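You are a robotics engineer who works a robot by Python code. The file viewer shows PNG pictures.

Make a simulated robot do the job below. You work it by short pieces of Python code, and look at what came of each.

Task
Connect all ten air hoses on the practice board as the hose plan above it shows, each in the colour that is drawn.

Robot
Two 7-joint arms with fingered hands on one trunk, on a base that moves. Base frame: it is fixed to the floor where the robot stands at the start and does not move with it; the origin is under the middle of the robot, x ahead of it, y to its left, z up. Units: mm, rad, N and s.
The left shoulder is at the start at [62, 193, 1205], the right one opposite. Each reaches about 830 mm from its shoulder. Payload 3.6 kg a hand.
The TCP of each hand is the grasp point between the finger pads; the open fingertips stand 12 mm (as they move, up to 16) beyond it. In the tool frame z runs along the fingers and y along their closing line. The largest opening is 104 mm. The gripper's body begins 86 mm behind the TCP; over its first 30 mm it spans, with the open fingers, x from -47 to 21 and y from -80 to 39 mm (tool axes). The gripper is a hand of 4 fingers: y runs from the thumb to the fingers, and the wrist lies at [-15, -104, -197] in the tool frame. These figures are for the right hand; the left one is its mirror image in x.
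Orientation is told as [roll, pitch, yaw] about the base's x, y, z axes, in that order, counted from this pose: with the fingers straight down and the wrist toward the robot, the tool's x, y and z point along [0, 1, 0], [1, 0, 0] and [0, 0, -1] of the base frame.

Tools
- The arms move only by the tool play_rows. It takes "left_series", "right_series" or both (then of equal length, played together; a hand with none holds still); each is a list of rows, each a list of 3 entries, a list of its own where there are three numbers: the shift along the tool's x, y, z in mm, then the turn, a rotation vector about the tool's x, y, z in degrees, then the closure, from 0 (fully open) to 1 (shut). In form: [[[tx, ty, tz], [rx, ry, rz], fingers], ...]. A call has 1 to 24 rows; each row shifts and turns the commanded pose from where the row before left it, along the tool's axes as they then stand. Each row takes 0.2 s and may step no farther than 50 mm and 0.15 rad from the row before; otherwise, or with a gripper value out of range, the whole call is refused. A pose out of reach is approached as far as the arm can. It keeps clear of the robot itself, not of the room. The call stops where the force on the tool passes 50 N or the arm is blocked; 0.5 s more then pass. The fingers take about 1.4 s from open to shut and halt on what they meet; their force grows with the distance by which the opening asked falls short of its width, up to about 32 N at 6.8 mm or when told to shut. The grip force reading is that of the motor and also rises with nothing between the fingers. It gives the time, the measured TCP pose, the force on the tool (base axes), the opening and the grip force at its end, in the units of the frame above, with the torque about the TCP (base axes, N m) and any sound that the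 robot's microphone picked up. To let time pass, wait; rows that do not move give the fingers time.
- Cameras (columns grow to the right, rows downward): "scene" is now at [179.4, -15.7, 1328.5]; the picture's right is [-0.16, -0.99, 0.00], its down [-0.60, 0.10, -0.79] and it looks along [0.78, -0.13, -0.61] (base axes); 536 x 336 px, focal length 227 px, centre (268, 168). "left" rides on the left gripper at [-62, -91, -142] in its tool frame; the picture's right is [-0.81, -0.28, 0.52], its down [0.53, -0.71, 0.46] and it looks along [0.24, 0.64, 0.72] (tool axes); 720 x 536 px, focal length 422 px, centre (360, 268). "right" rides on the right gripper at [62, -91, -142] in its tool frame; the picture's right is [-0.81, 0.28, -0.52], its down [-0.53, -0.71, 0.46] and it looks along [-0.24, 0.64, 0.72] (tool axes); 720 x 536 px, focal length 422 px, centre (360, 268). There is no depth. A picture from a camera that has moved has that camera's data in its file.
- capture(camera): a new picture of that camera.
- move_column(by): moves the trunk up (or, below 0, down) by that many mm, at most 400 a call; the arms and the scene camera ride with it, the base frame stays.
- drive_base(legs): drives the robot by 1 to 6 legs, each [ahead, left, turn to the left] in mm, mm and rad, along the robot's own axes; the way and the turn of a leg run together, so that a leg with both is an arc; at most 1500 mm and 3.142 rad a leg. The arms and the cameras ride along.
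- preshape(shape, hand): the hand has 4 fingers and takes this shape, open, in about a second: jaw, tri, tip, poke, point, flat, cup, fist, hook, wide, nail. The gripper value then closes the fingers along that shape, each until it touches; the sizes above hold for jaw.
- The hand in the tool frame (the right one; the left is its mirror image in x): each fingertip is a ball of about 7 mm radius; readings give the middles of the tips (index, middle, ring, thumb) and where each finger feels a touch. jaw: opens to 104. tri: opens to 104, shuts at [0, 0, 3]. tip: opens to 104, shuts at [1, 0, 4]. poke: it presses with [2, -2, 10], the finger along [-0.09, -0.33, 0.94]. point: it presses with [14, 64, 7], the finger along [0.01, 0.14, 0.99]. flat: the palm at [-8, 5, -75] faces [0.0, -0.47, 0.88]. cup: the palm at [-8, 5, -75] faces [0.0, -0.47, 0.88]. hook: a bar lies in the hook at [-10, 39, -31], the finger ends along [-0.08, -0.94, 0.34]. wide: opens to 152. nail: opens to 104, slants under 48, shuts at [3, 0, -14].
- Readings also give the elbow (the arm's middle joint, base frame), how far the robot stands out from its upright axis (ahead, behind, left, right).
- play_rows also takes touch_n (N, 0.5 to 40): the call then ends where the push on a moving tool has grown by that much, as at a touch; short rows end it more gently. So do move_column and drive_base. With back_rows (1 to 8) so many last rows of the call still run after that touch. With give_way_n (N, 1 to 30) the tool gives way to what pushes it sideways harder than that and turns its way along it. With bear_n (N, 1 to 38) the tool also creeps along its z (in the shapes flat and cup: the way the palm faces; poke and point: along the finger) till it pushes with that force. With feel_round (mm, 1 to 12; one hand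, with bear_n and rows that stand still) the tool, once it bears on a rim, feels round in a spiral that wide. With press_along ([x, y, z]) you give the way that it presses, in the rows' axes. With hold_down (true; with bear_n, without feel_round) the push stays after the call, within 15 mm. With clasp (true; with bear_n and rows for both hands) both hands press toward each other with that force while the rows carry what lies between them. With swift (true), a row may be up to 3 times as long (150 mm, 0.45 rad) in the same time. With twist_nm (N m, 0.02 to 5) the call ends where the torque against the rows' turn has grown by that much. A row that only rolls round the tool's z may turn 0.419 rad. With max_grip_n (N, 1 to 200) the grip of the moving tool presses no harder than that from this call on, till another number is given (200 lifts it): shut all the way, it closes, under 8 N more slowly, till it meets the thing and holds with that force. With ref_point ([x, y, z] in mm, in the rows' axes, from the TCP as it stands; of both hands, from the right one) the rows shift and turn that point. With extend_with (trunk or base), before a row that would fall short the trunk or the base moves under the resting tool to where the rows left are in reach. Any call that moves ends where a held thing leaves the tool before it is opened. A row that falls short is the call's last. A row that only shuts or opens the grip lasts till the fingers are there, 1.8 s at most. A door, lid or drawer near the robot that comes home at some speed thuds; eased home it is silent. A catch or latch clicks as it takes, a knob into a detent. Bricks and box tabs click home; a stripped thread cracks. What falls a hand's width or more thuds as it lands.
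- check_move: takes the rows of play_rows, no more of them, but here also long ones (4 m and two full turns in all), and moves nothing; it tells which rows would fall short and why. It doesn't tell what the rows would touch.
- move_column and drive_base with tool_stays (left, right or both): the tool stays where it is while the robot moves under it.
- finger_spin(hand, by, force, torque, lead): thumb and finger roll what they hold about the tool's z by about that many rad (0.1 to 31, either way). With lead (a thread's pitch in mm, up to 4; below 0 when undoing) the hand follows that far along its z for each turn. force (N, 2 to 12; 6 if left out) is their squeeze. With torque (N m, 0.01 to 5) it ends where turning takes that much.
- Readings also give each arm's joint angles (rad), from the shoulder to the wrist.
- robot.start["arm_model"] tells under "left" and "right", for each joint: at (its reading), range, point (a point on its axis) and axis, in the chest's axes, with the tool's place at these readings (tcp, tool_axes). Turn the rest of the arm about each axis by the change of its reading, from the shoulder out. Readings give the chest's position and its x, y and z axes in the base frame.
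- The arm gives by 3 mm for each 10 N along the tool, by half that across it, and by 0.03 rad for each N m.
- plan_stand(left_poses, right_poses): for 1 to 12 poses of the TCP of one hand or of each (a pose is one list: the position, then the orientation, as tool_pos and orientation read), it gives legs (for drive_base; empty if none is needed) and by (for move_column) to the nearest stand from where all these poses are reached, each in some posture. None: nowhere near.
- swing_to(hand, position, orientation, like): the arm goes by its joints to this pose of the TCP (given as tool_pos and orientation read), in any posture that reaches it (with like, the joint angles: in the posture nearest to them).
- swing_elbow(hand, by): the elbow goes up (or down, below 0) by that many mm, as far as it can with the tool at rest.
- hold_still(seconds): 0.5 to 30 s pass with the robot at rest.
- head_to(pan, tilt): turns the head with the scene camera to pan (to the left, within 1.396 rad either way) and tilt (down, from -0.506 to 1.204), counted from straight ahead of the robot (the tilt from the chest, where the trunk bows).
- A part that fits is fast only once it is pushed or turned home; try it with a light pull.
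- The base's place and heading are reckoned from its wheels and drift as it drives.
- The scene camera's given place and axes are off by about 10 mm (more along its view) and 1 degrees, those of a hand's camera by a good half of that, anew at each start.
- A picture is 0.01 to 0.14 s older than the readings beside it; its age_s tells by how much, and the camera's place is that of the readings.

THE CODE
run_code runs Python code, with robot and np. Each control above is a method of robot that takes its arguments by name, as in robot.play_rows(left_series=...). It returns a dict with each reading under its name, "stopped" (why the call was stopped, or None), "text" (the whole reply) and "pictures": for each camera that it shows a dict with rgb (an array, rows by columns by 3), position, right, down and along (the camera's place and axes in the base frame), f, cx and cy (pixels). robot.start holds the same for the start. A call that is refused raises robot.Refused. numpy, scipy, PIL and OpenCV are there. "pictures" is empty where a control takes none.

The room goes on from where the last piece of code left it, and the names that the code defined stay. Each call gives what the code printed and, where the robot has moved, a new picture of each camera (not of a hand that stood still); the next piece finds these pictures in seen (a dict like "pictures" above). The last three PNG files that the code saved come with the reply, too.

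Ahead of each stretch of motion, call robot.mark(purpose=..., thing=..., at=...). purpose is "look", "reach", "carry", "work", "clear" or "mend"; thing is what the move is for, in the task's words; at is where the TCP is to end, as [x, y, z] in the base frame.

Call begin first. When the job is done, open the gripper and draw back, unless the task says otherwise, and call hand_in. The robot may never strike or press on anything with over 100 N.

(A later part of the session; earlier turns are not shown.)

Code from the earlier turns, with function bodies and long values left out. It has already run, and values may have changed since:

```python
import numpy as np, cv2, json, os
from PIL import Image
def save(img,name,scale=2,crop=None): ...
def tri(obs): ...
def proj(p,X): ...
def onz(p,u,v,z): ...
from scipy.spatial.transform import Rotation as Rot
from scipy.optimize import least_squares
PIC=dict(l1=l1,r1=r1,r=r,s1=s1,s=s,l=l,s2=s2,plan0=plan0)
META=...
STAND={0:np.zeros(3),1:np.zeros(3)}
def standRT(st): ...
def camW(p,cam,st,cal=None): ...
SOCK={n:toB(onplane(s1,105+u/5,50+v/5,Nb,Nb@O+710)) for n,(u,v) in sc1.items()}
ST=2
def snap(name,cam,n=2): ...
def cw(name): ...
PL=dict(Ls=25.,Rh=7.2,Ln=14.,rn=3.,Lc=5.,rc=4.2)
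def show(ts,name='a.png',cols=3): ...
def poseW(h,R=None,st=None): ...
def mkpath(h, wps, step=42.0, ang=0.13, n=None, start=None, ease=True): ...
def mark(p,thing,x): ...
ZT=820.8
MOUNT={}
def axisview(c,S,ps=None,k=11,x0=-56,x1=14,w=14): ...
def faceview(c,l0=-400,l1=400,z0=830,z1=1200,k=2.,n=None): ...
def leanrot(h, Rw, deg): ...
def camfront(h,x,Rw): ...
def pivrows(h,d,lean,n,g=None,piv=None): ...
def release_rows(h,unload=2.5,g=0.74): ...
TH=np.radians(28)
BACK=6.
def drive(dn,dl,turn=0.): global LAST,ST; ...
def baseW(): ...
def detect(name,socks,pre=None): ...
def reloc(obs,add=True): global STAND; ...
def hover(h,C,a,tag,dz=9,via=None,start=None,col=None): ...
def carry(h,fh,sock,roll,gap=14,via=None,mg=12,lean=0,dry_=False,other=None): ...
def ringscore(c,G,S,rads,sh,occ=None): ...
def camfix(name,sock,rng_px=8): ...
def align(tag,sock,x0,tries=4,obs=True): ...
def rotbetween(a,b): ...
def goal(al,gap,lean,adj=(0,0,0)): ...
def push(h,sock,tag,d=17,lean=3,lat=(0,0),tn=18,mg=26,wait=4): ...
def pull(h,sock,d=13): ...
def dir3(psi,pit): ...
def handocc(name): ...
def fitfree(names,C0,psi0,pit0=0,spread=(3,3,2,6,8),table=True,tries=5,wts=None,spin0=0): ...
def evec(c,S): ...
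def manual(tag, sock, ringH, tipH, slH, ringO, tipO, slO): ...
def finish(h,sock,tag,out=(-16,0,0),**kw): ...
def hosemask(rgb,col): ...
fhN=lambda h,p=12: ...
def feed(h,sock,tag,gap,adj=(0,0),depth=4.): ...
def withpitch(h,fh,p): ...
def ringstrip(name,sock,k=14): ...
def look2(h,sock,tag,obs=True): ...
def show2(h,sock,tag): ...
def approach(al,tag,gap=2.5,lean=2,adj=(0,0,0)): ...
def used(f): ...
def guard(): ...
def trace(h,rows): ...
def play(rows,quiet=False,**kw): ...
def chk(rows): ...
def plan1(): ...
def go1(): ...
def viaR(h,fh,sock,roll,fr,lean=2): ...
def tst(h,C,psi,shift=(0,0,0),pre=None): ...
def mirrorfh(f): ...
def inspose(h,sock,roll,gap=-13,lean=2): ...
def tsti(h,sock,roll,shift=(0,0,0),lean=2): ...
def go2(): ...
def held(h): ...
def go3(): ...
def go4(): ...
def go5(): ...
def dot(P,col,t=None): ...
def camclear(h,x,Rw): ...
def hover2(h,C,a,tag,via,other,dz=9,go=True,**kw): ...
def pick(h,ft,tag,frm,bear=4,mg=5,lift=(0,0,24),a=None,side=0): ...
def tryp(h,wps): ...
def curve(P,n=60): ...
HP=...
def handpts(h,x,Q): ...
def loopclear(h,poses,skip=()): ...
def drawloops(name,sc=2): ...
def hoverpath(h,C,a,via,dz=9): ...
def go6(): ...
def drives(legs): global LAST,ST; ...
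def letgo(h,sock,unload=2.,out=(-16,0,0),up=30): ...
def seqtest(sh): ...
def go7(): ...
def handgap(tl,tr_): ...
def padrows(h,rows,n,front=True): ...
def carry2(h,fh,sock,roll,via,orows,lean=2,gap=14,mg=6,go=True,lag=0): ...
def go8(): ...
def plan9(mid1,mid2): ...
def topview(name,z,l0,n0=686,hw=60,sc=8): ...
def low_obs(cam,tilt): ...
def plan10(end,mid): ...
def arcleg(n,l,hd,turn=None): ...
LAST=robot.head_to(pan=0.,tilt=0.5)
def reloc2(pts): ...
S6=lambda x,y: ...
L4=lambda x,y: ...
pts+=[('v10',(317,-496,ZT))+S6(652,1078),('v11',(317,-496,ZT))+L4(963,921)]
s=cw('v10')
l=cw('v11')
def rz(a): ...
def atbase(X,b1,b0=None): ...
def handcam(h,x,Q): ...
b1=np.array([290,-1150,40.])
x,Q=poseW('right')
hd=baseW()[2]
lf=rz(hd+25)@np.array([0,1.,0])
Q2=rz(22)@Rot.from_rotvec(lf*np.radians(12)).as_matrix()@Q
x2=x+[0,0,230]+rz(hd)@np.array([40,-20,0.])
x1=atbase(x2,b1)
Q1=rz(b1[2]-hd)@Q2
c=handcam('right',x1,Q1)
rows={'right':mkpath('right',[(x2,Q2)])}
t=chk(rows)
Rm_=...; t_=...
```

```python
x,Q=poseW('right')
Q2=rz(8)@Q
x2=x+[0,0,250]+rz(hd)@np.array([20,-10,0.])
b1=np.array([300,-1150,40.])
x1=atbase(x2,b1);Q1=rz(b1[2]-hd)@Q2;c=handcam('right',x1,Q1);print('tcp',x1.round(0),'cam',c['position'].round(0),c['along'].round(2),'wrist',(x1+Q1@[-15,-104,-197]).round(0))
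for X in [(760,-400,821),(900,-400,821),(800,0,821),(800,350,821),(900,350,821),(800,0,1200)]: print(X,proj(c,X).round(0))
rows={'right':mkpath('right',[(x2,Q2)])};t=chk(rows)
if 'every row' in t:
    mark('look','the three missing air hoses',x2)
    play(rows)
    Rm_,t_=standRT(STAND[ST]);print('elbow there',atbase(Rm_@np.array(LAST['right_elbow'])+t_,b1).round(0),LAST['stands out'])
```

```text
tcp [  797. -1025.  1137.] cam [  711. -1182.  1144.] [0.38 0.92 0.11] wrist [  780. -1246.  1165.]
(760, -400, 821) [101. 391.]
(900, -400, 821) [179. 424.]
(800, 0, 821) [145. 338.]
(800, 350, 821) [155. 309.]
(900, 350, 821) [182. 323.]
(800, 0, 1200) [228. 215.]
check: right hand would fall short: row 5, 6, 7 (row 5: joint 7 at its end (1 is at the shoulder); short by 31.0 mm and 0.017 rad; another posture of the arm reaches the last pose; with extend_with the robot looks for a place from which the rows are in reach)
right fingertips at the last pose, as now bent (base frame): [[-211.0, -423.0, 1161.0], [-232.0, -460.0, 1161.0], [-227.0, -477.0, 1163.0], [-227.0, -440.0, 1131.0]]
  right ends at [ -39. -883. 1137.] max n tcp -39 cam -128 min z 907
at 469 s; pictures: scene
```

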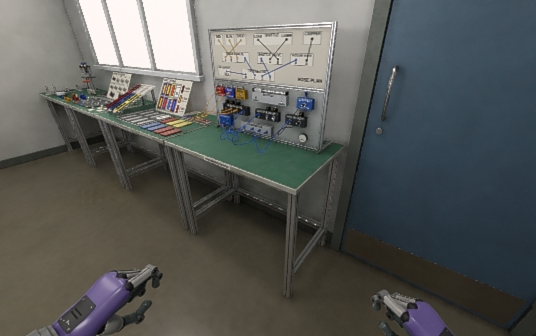

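```python
x,Q=poseW('right');x2=x+[0,0,230]
rows={'right':mkpath('right',[(x2,Q)])};t=chk(rows)
if 'every row' in t:
    mark('look','the three missing air hoses',x2)
    play(rows)
Rm_,t_=standRT(STAND[ST]);x,Q=poseW('right');print(LAST['stands out'])
for b1 in [np.array([320,-1150,40.]),np.array([310,-1150,46.]),np.array([300,-1150,52.])]:
    x1=atbase(x,b1);Q1=rz(b1[2]-hd)@Q;c=handcam('right',x1,Q1)
    print(b1,'tcp',x1.round(0),'cam',c['position'].round(0),'wrist',(x1+Q1@[-15,-104,-197]).round(0),'elbow',atbase(Rm_@np.array(LAST['right_elbow'])+t_,b1).round(0),'left tcp',atbase(poseW('left')[0],b1).round(0),proj(c,(800,0,821)).round(0))
```

```text
check: every row is in reach
right fingertips at the last pose, as now bent (base frame): [[-231.0, -413.0, 1141.0], [-257.0, -447.0, 1141.0], [-254.0, -465.0, 1143.0], [-250.0, -428.0, 1111.0]]
  right ends at [ -61. -886. 1117.] max n tcp -61 cam -172 min z 906
right t 471.2 tcp [ -63.  -888.  1118.1] yaw/pitch [135.6 -15.9] F [-0.   0.2  0.1] w 22.2 gf 0.1 stop None
    right joints allow a turn about the tool's z of: [0.0, 0.0]
    stops so far: 1, the hardest at 57 N
[472.0, 260.0, 565.0, 570.0]
[  320. -1150.    40.] tcp [  794. -1032.  1118.] cam [  687. -1176.  1126.] wrist [  746. -1248.  1147.] elbow [  664. -1517.  1207.] left tcp [ 535. -699.  938.] [ 95. 304.]
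[  310. -1150.    46.] tcp [ 769. -983. 1118.] cam [  678. -1138.  1126.] wrist [  744. -1203.  1147.] elbow [  691. -1479.  1207.] left tcp [ 476. -679.  938.] [146. 334.]
[  300. -1150.    52.] tcp [ 739. -936. 1118.] cam [  664. -1099.  1126.] wrist [  737. -1157.  1147.] elbow [  713. -1437.  1207.] left tcp [ 416. -665.  938.] [194. 364.]
at 471 s; pictures: scene, right
```

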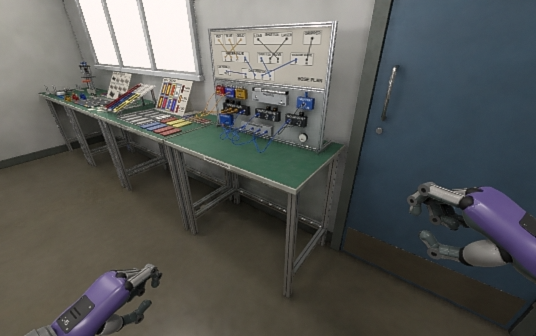

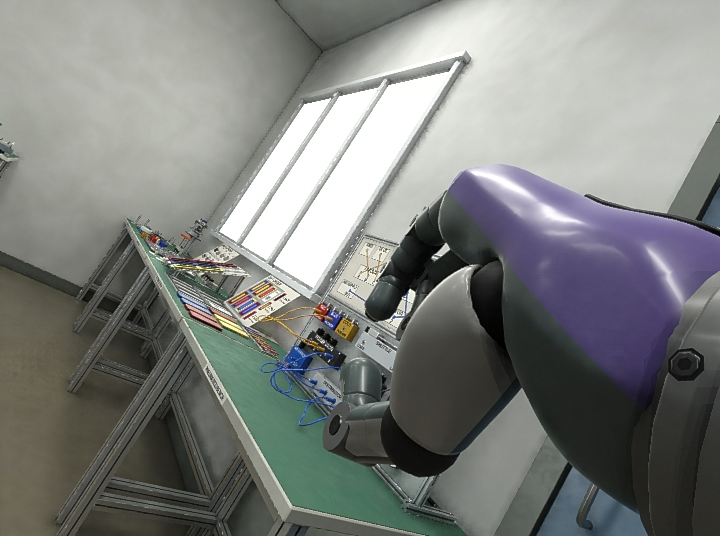

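```python
b1=np.array([325,-1170,46.]);g=arcleg(*b1);print(np.round(g,2))
mark('look','the three missing air hoses',atbase(poseW('right')[0],b1))
drives([g])
snap('v13','scene',4);snap('v14','right',4)
save(PIC['v13']['rgb'],'a.png',3);save(PIC['v14']['rgb'],'b.png',4,crop=(0,150,380,500))
```

```text
[ 528.03 -721.41    0.18]
drive None [  338.7 -1173.     46.6]
at 478 s; pictures: scene, right, left, a.png, b.png
```

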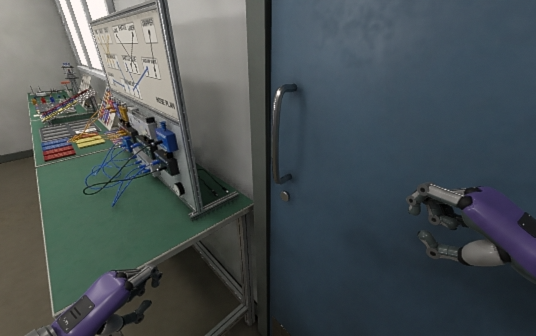

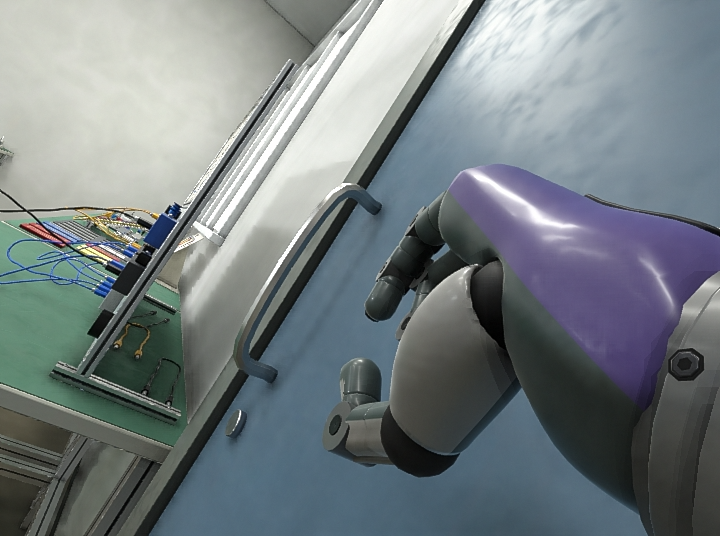

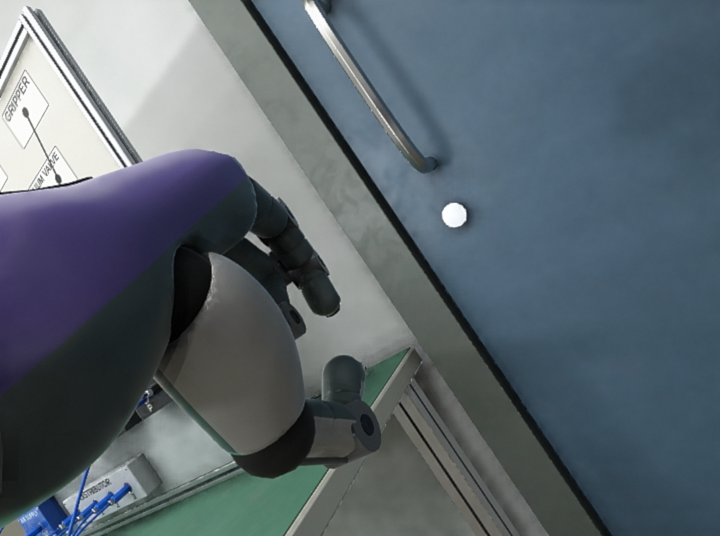

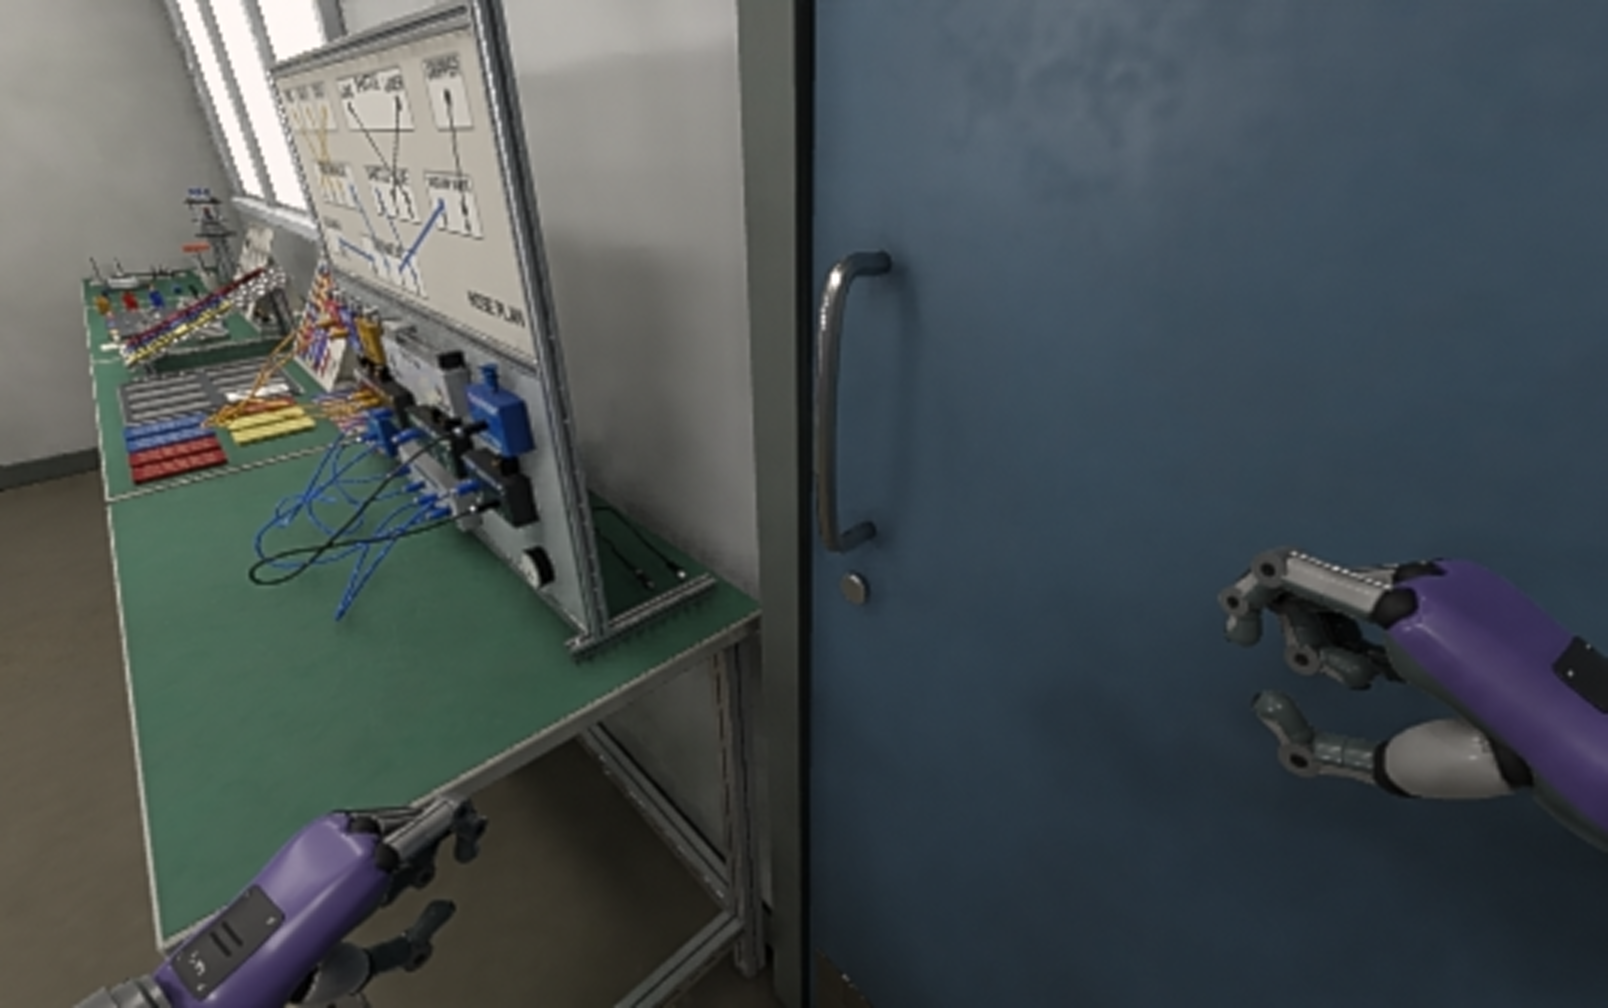

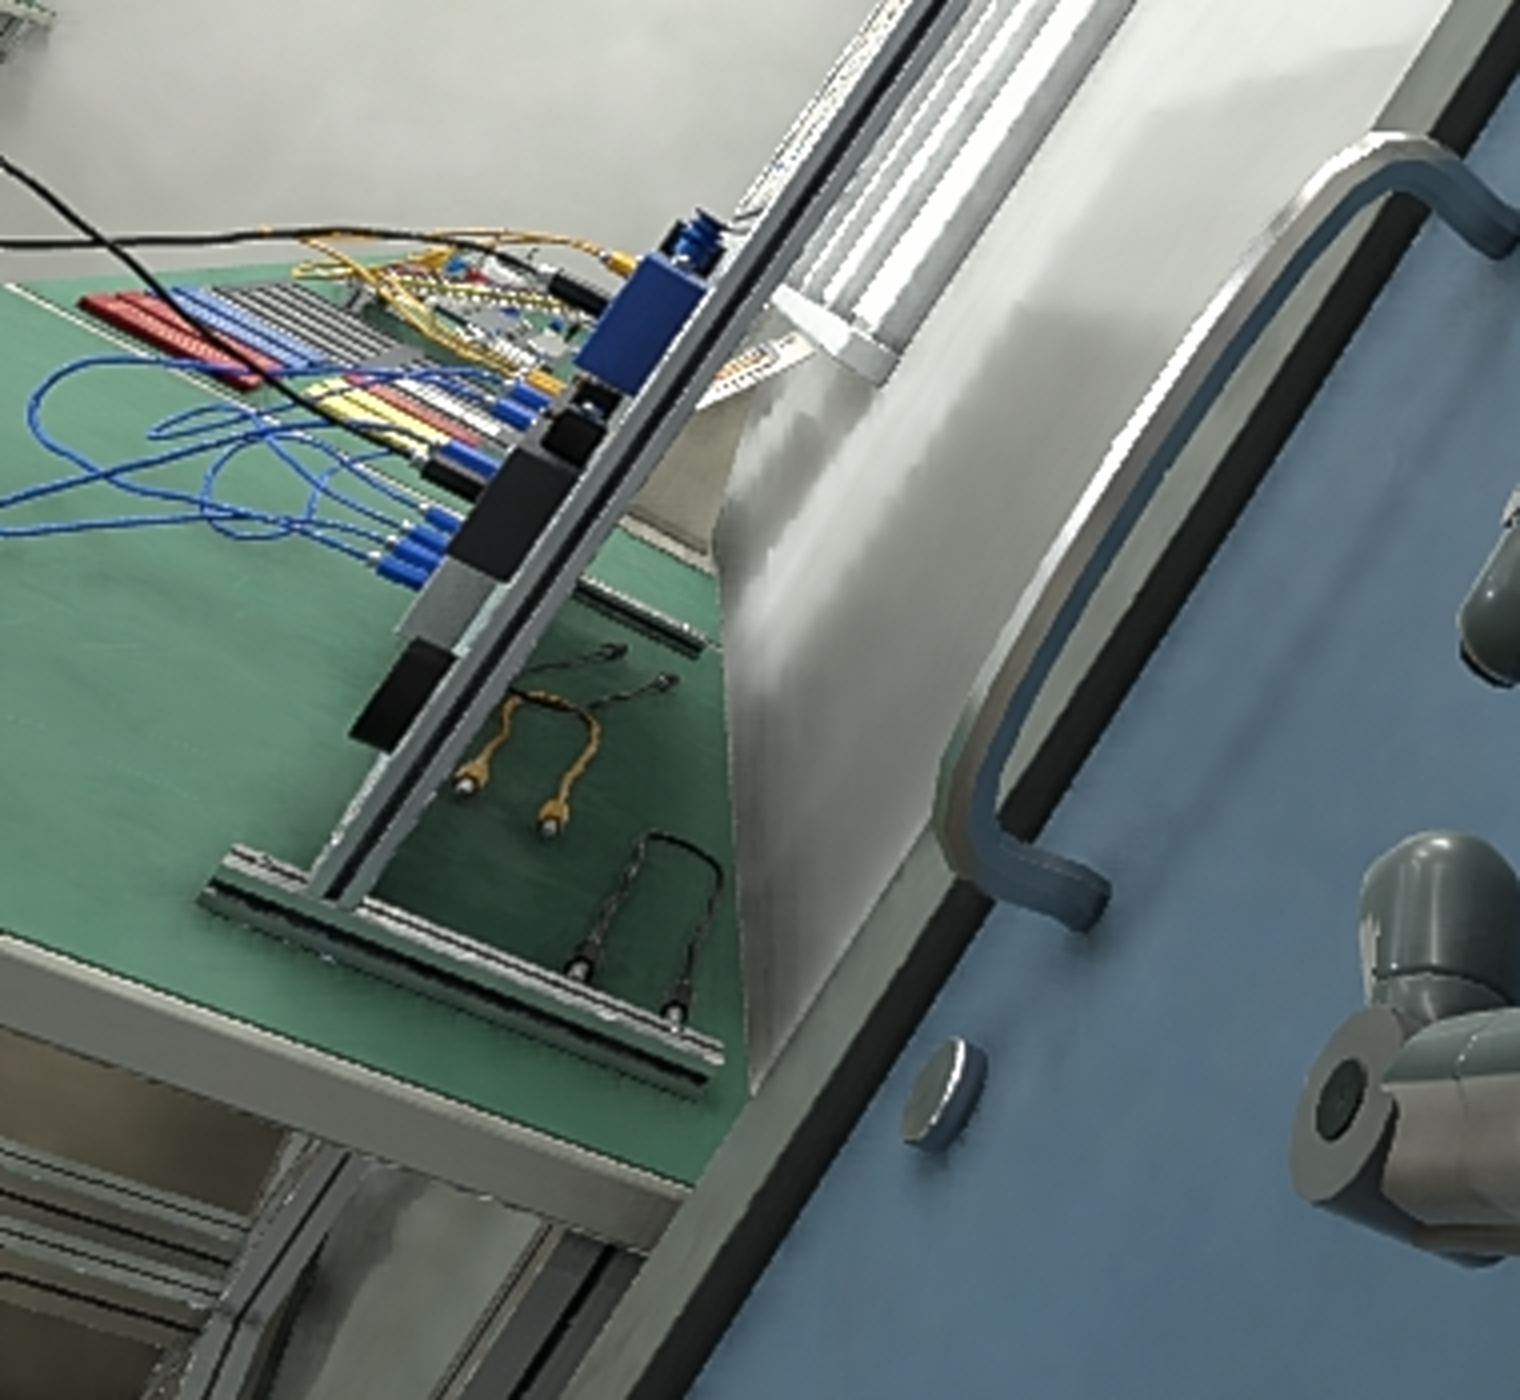

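```python
snap('v14','right',12);snap('v13','scene',8);snap('v15','left',6)
def gam(im,g=0.65): return (255*(im/255.)**g).astype(np.uint8)
def grid(im,x0,y0,sc,step):
    im=im.copy()
    for u in range(int(np.ceil(x0/step))*step,int(x0+im.shape[1]/sc),step):
        X=int((u-x0+.5)*sc);cv2.line(im,(X,0),(X,8),(255,255,0),1);cv2.putText(im,str(u),(X-12,22),0,.45,(255,255,0),1)
    for v in range(int(np.ceil(y0/step))*step,int(y0+im.shape[0]/sc),step):
        Y=int((v-y0+.5)*sc);cv2.line(im,(0,Y),(8,Y),(255,255,0),1);cv2.putText(im,str(v),(10,Y+5),0,.45,(255,255,0),1)
    return im
def zoom(name,box,sc,out,g=.7,pts=None):
    x0,y0,x1,y1=box;im=cv2.resize(gam(PIC[name]['rgb'][y0:y1,x0:x1],g),None,fx=sc,fy=sc,interpolation=cv2.INTER_CUBIC)
    if pts is not None:
        c=cw(name)
        for X in pts:
            u,v=proj(c,X);cv2.circle(im,(int((u-x0+.5)*sc),int((v-y0+.5)*sc)),4,(255,0,255),1)
    Image.fromarray(grid(im,x0,y0,sc,10 if sc>=5 else 50)).save(out)
zoom('v14',(40,280,200,460),8,'a.png');zoom('v13',(140,110,300,230),10,'b.png')
print(json.dumps(robot.start['arm_model']['right']) if 'json' in globals() else robot.start['arm_model']['right'])
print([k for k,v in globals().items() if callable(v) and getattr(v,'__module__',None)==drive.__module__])
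```

```text
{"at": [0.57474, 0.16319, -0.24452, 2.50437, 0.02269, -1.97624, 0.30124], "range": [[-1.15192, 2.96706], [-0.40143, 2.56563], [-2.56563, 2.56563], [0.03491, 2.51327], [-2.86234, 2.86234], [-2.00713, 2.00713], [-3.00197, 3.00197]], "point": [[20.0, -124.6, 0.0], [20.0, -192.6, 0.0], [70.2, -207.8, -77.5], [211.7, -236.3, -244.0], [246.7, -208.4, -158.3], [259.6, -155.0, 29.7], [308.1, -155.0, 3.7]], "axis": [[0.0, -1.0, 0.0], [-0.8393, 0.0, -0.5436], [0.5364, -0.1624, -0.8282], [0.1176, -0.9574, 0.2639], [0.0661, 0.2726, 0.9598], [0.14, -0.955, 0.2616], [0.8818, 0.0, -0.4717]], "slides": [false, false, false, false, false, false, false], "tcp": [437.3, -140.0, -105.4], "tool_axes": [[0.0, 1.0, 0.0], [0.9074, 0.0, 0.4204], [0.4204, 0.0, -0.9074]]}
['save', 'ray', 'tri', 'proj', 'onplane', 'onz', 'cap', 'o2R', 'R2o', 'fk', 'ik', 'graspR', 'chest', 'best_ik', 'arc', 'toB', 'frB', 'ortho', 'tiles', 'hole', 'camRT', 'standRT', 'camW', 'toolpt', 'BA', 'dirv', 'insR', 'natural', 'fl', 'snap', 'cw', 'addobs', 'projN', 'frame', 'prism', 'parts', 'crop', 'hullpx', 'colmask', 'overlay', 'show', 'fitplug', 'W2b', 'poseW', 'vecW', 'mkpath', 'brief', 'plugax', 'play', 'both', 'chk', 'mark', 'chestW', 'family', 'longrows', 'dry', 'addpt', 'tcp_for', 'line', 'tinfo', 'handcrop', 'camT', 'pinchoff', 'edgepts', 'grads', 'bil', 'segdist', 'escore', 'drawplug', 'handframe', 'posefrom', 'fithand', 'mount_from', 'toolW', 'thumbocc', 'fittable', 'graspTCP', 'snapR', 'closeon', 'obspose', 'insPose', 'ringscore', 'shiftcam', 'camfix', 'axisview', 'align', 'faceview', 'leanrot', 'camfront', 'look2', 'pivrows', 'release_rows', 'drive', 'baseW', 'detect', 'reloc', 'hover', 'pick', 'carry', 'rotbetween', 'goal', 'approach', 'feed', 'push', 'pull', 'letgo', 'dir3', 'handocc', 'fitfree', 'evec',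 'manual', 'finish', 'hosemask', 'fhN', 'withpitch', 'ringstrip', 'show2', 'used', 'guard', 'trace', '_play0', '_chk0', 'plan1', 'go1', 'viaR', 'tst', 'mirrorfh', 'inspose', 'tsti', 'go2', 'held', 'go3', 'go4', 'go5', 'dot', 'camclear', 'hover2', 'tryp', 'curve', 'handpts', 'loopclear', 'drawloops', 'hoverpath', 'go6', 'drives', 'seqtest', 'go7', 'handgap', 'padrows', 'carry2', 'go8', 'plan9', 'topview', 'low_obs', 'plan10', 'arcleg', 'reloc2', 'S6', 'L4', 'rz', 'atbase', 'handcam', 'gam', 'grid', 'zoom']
at 478 s; pictures: a.png, b.png
```

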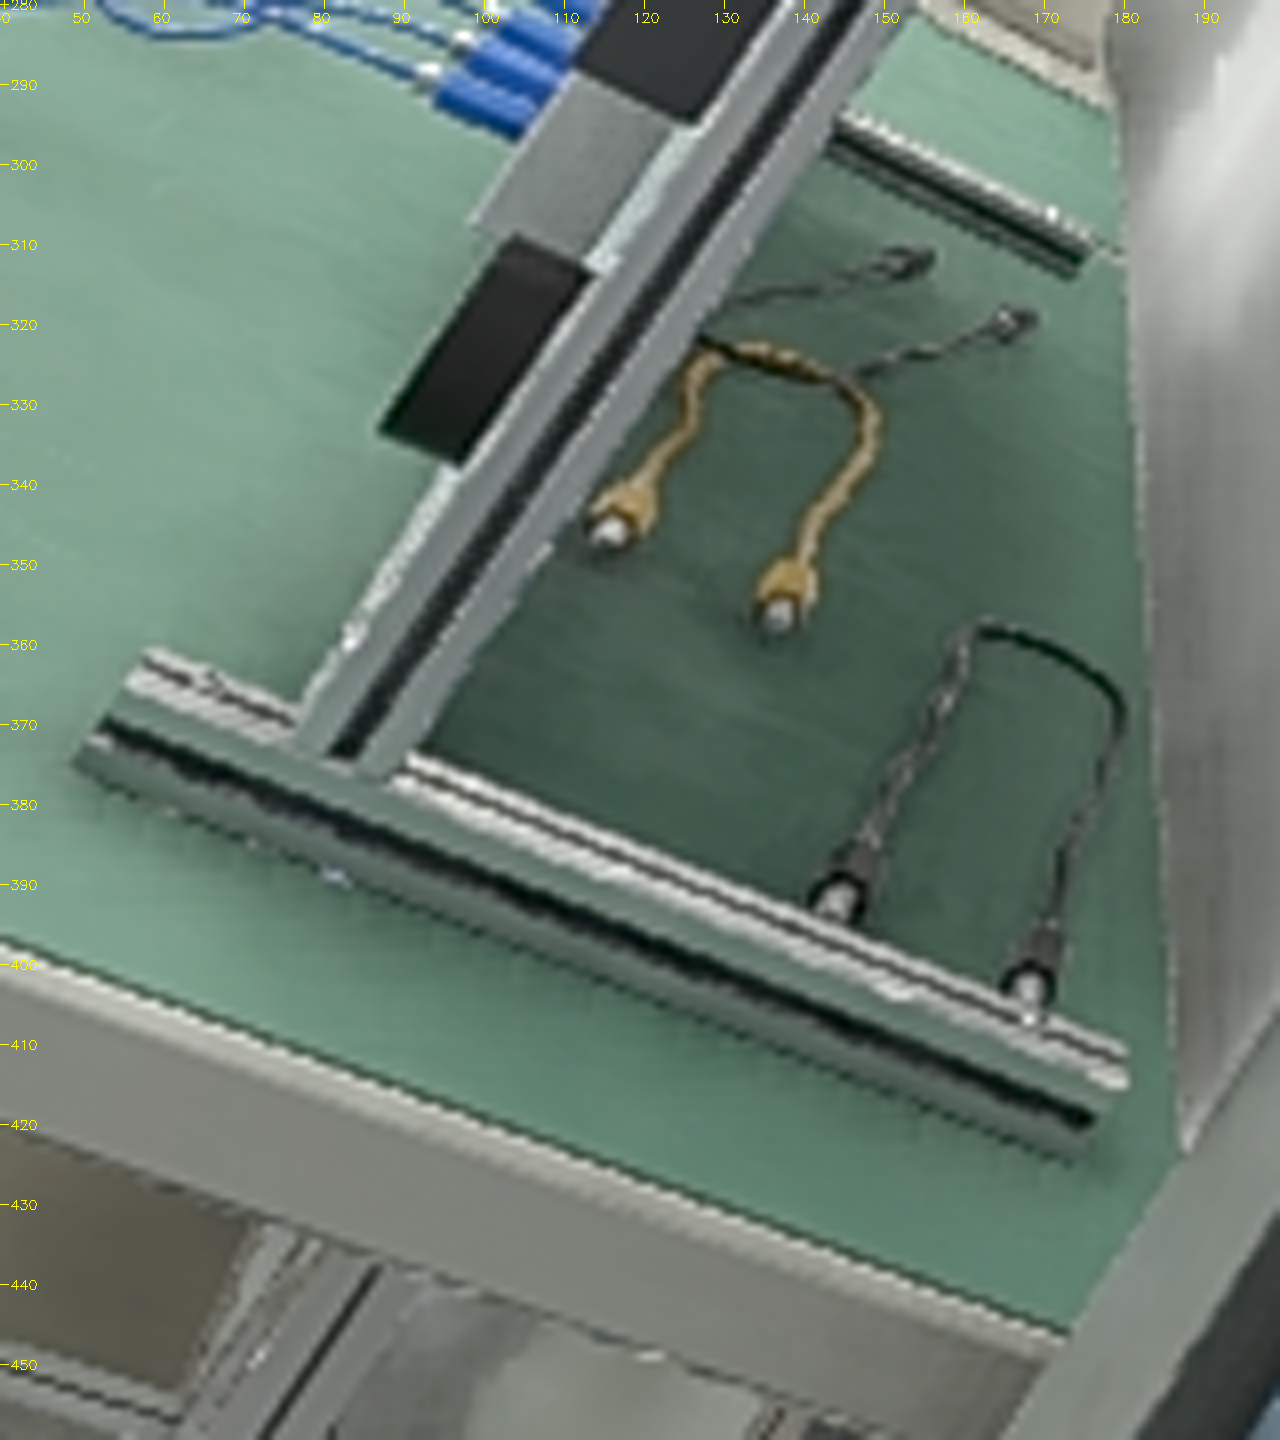

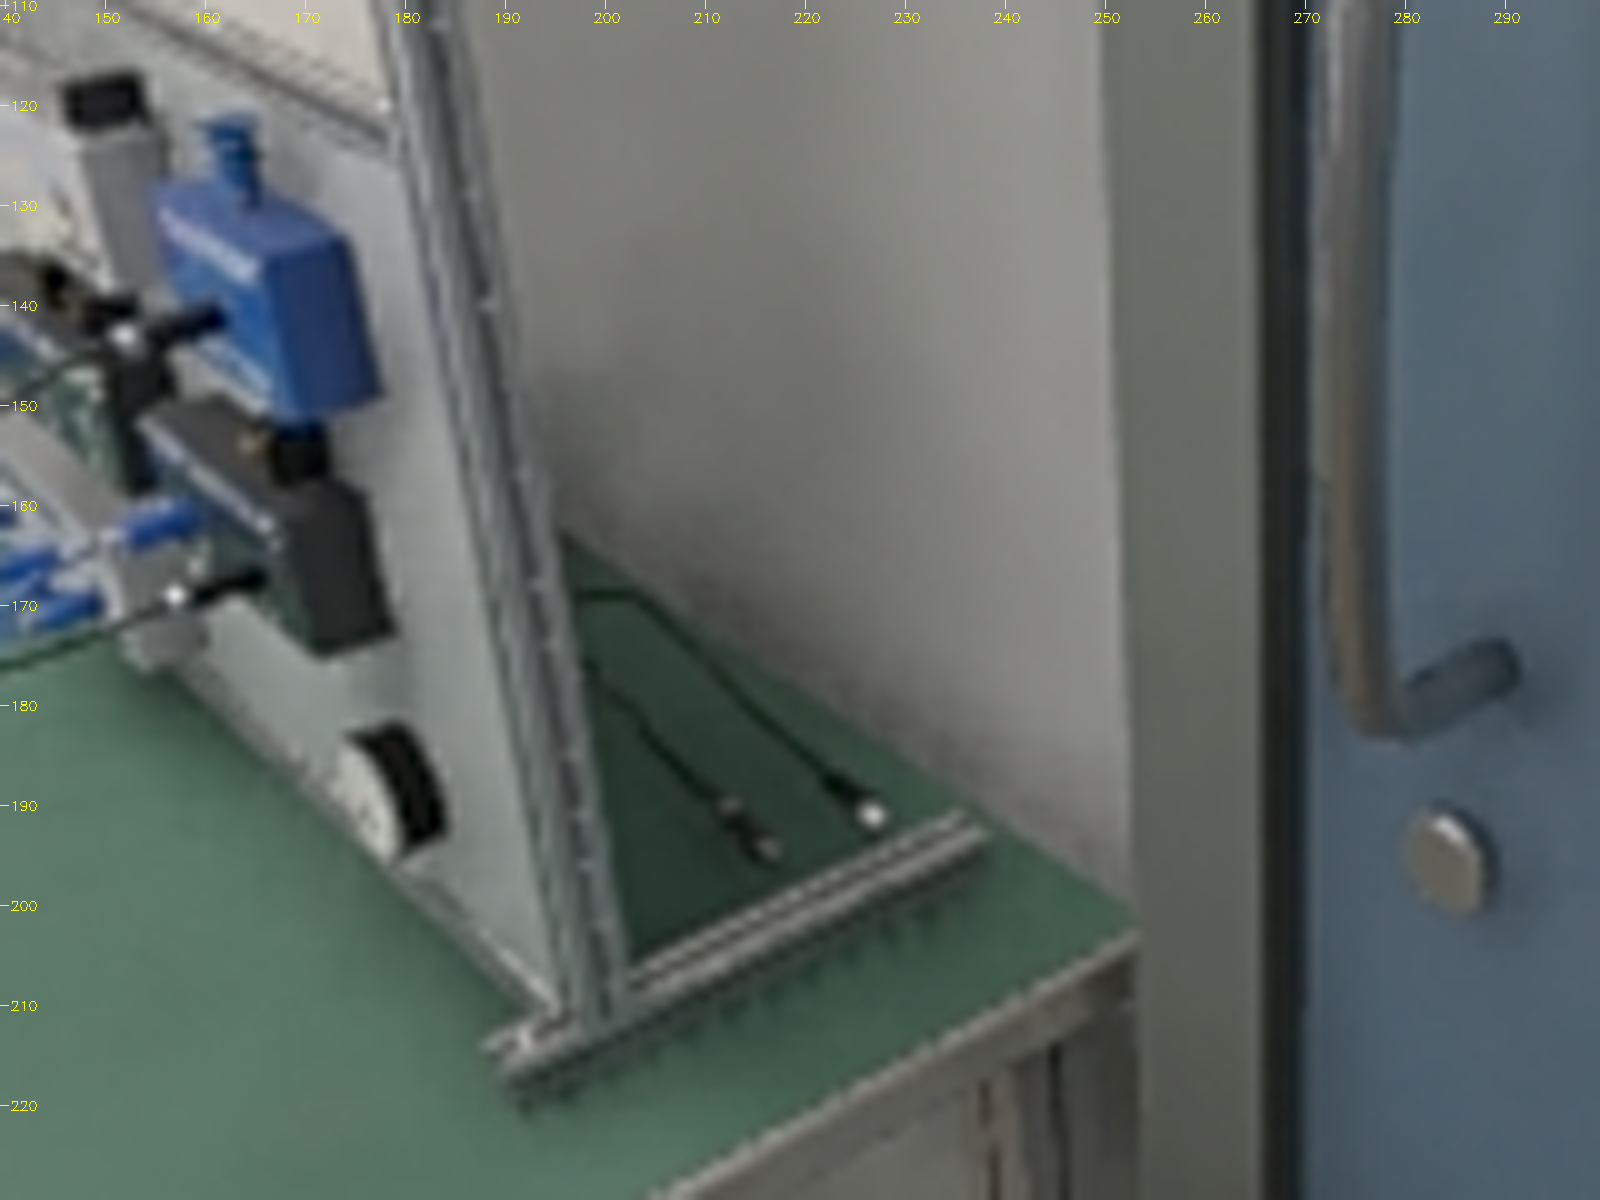

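```python
print(HP.round(0)); print(PL,BACK,np.degrees(TH))
save(gam(PIC['s30']['rgb'],.75),'a.png',3)
show([cv2.resize(gam(PIC[k]['rgb'],.75),None,fx=1.5,fy=1.5,interpolation=cv2.INTER_CUBIC) for k in ['s6','s9','s12','s17','s22','s27']],'b.png',cols=2)
```

```text
[[  -3.   19.  -14.    8.]
 [  -5.   35.  -22.    9.]
 [  -5.   47.  -37.   10.]
 [  12.   45.  -42.   10.]
 [  30.   45.  -45.   10.]
 [   9.    5.  -45.   10.]
 [  25.    0.  -52.   10.]
 [  -5.   38.  -62.   10.]
 [  30.   38.  -65.   10.]
 [  -8.   25.  -88.   15.]
 [  32.   25.  -88.   15.]
 [  -2.  -19.  -15.    8.]
 [  -2.  -44.  -19.   10.]
 [   0.  -47.  -40.   10.]
 [   0.  -45.  -62.   15.]
 [   0.  -42.  -92.   22.]
 [  12.  -15. -110.   30.]
 [  12.  -45. -135.   35.]
 [  14.  -75. -165.   40.]
 [  15. -104. -197.   45.]
 [ -67. -105. -157.   18.]]
{'Ls': 24.5, 'Rh': 6.8, 'Ln': 13.0, 'rn': 2.8, 'Lc': 5.0, 'rc': 4.2} 6.0 28.0
at 478 s; pictures: a.png, b.png
```

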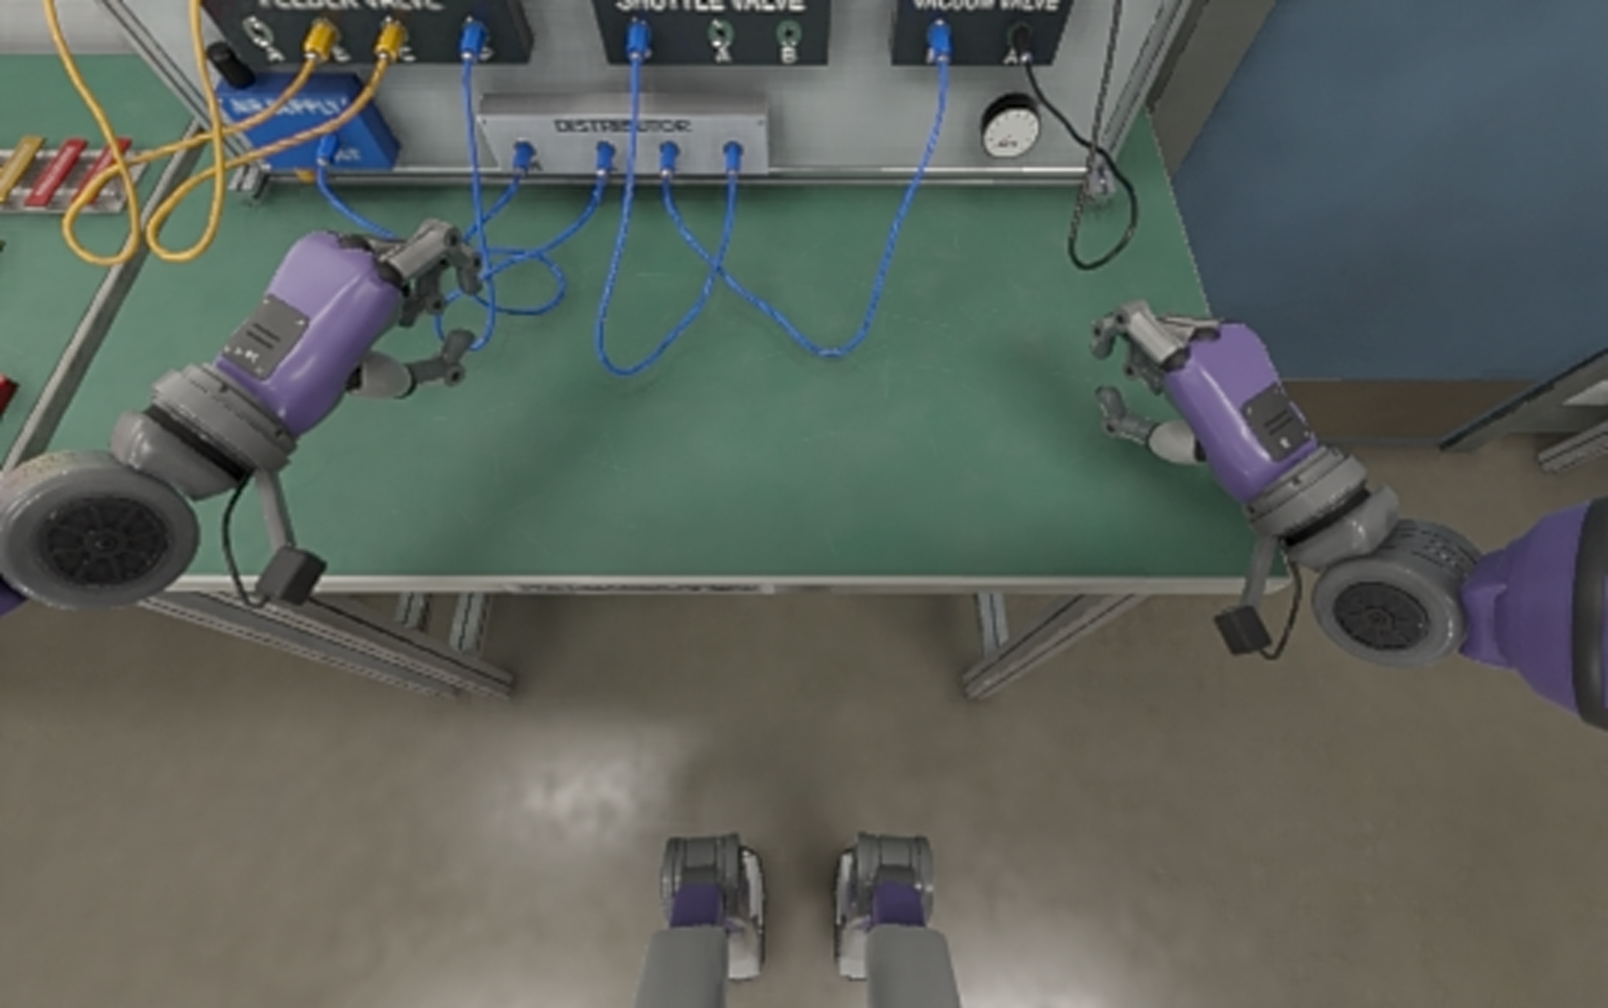

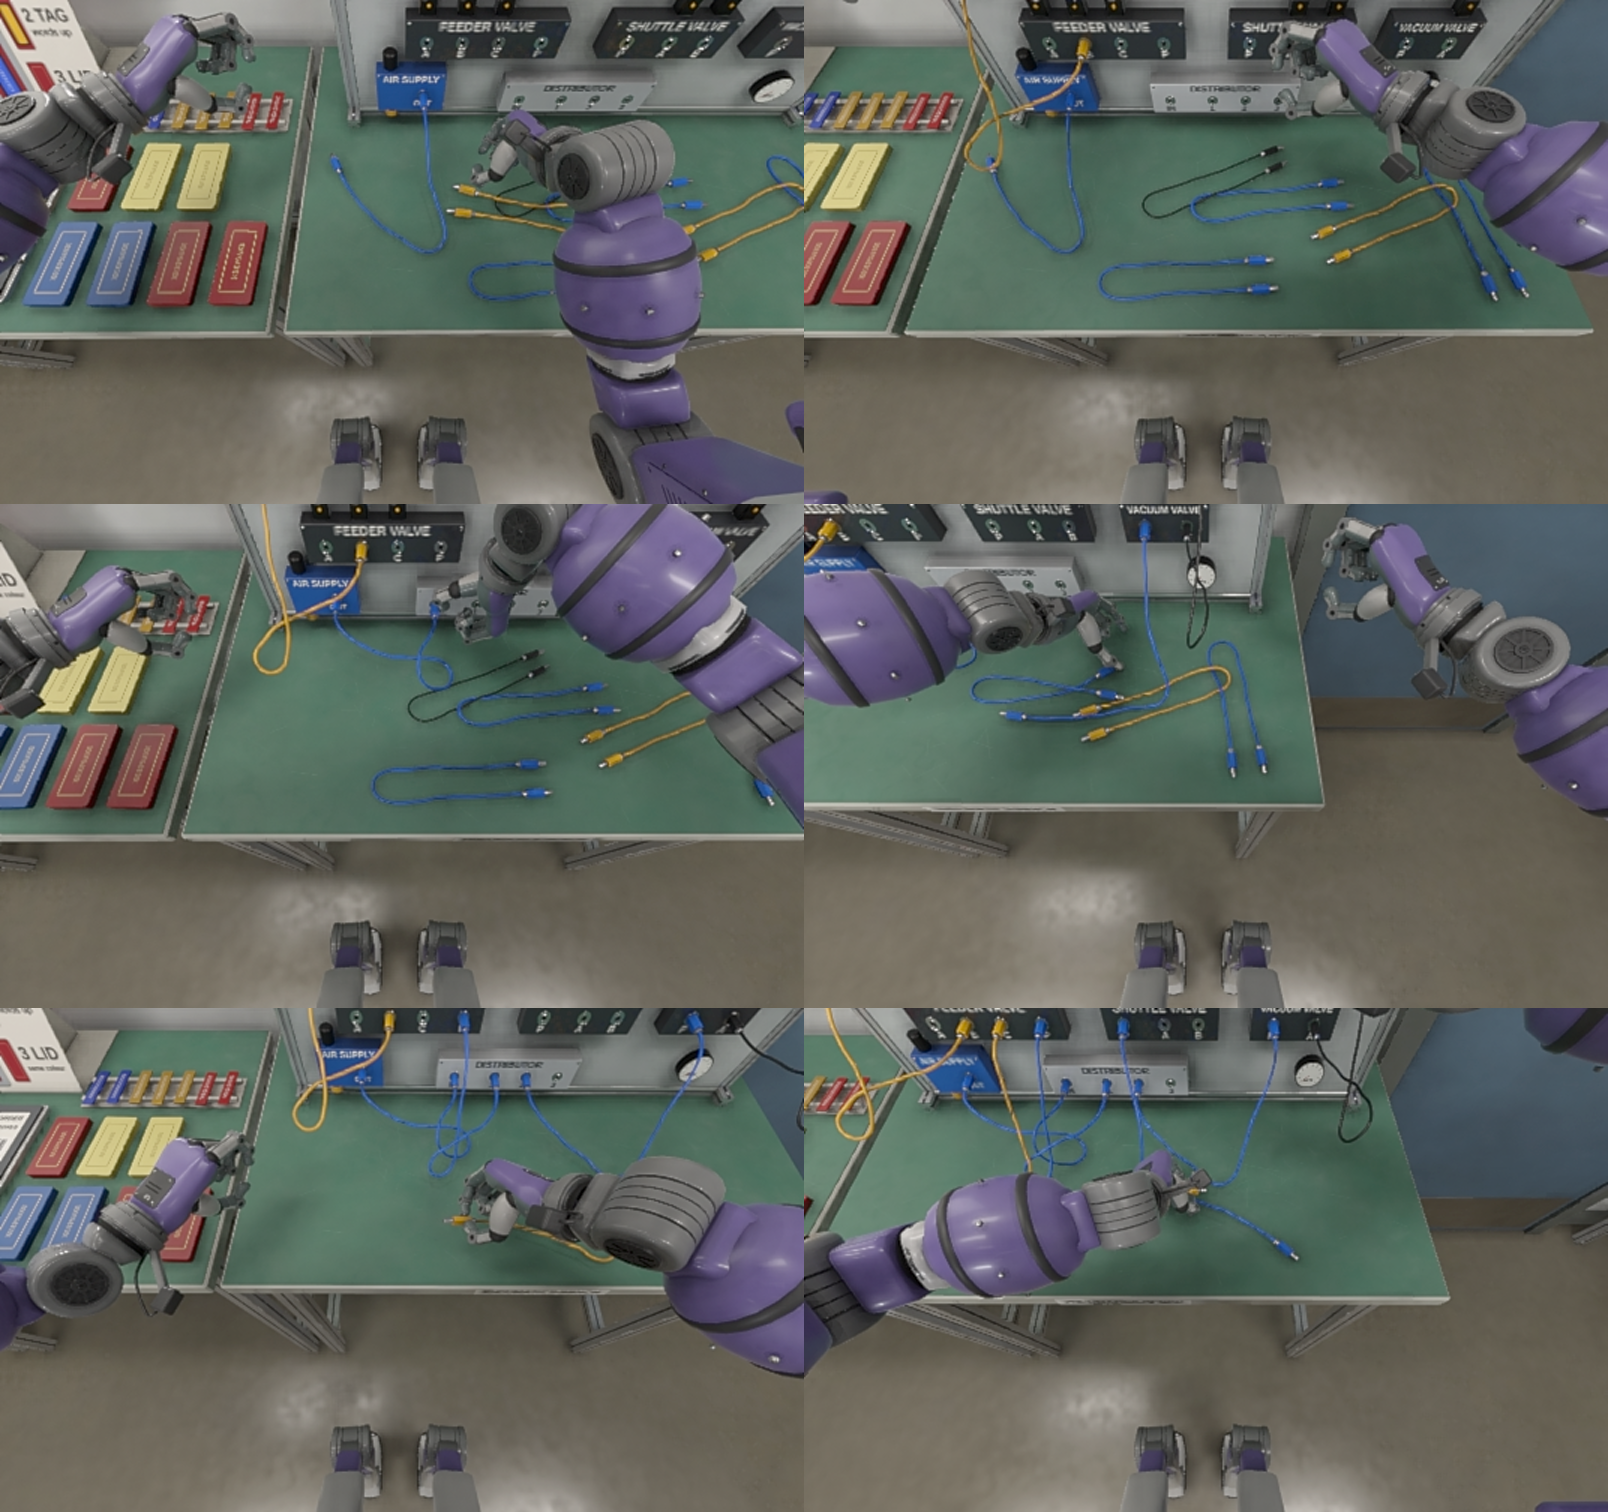

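```python
zoom('v15',(0,330,440,536),4,'a.png',pts=list(SOCK.values()))
zoom('v14',(60,40,400,330),5,'b.png',pts=list(SOCK.values()))
zoom('v13',(0,0,310,336),4,'c.png',pts=list(SOCK.values()))
```

```text
at 478 s; pictures: a.png, b.png, c.png
```

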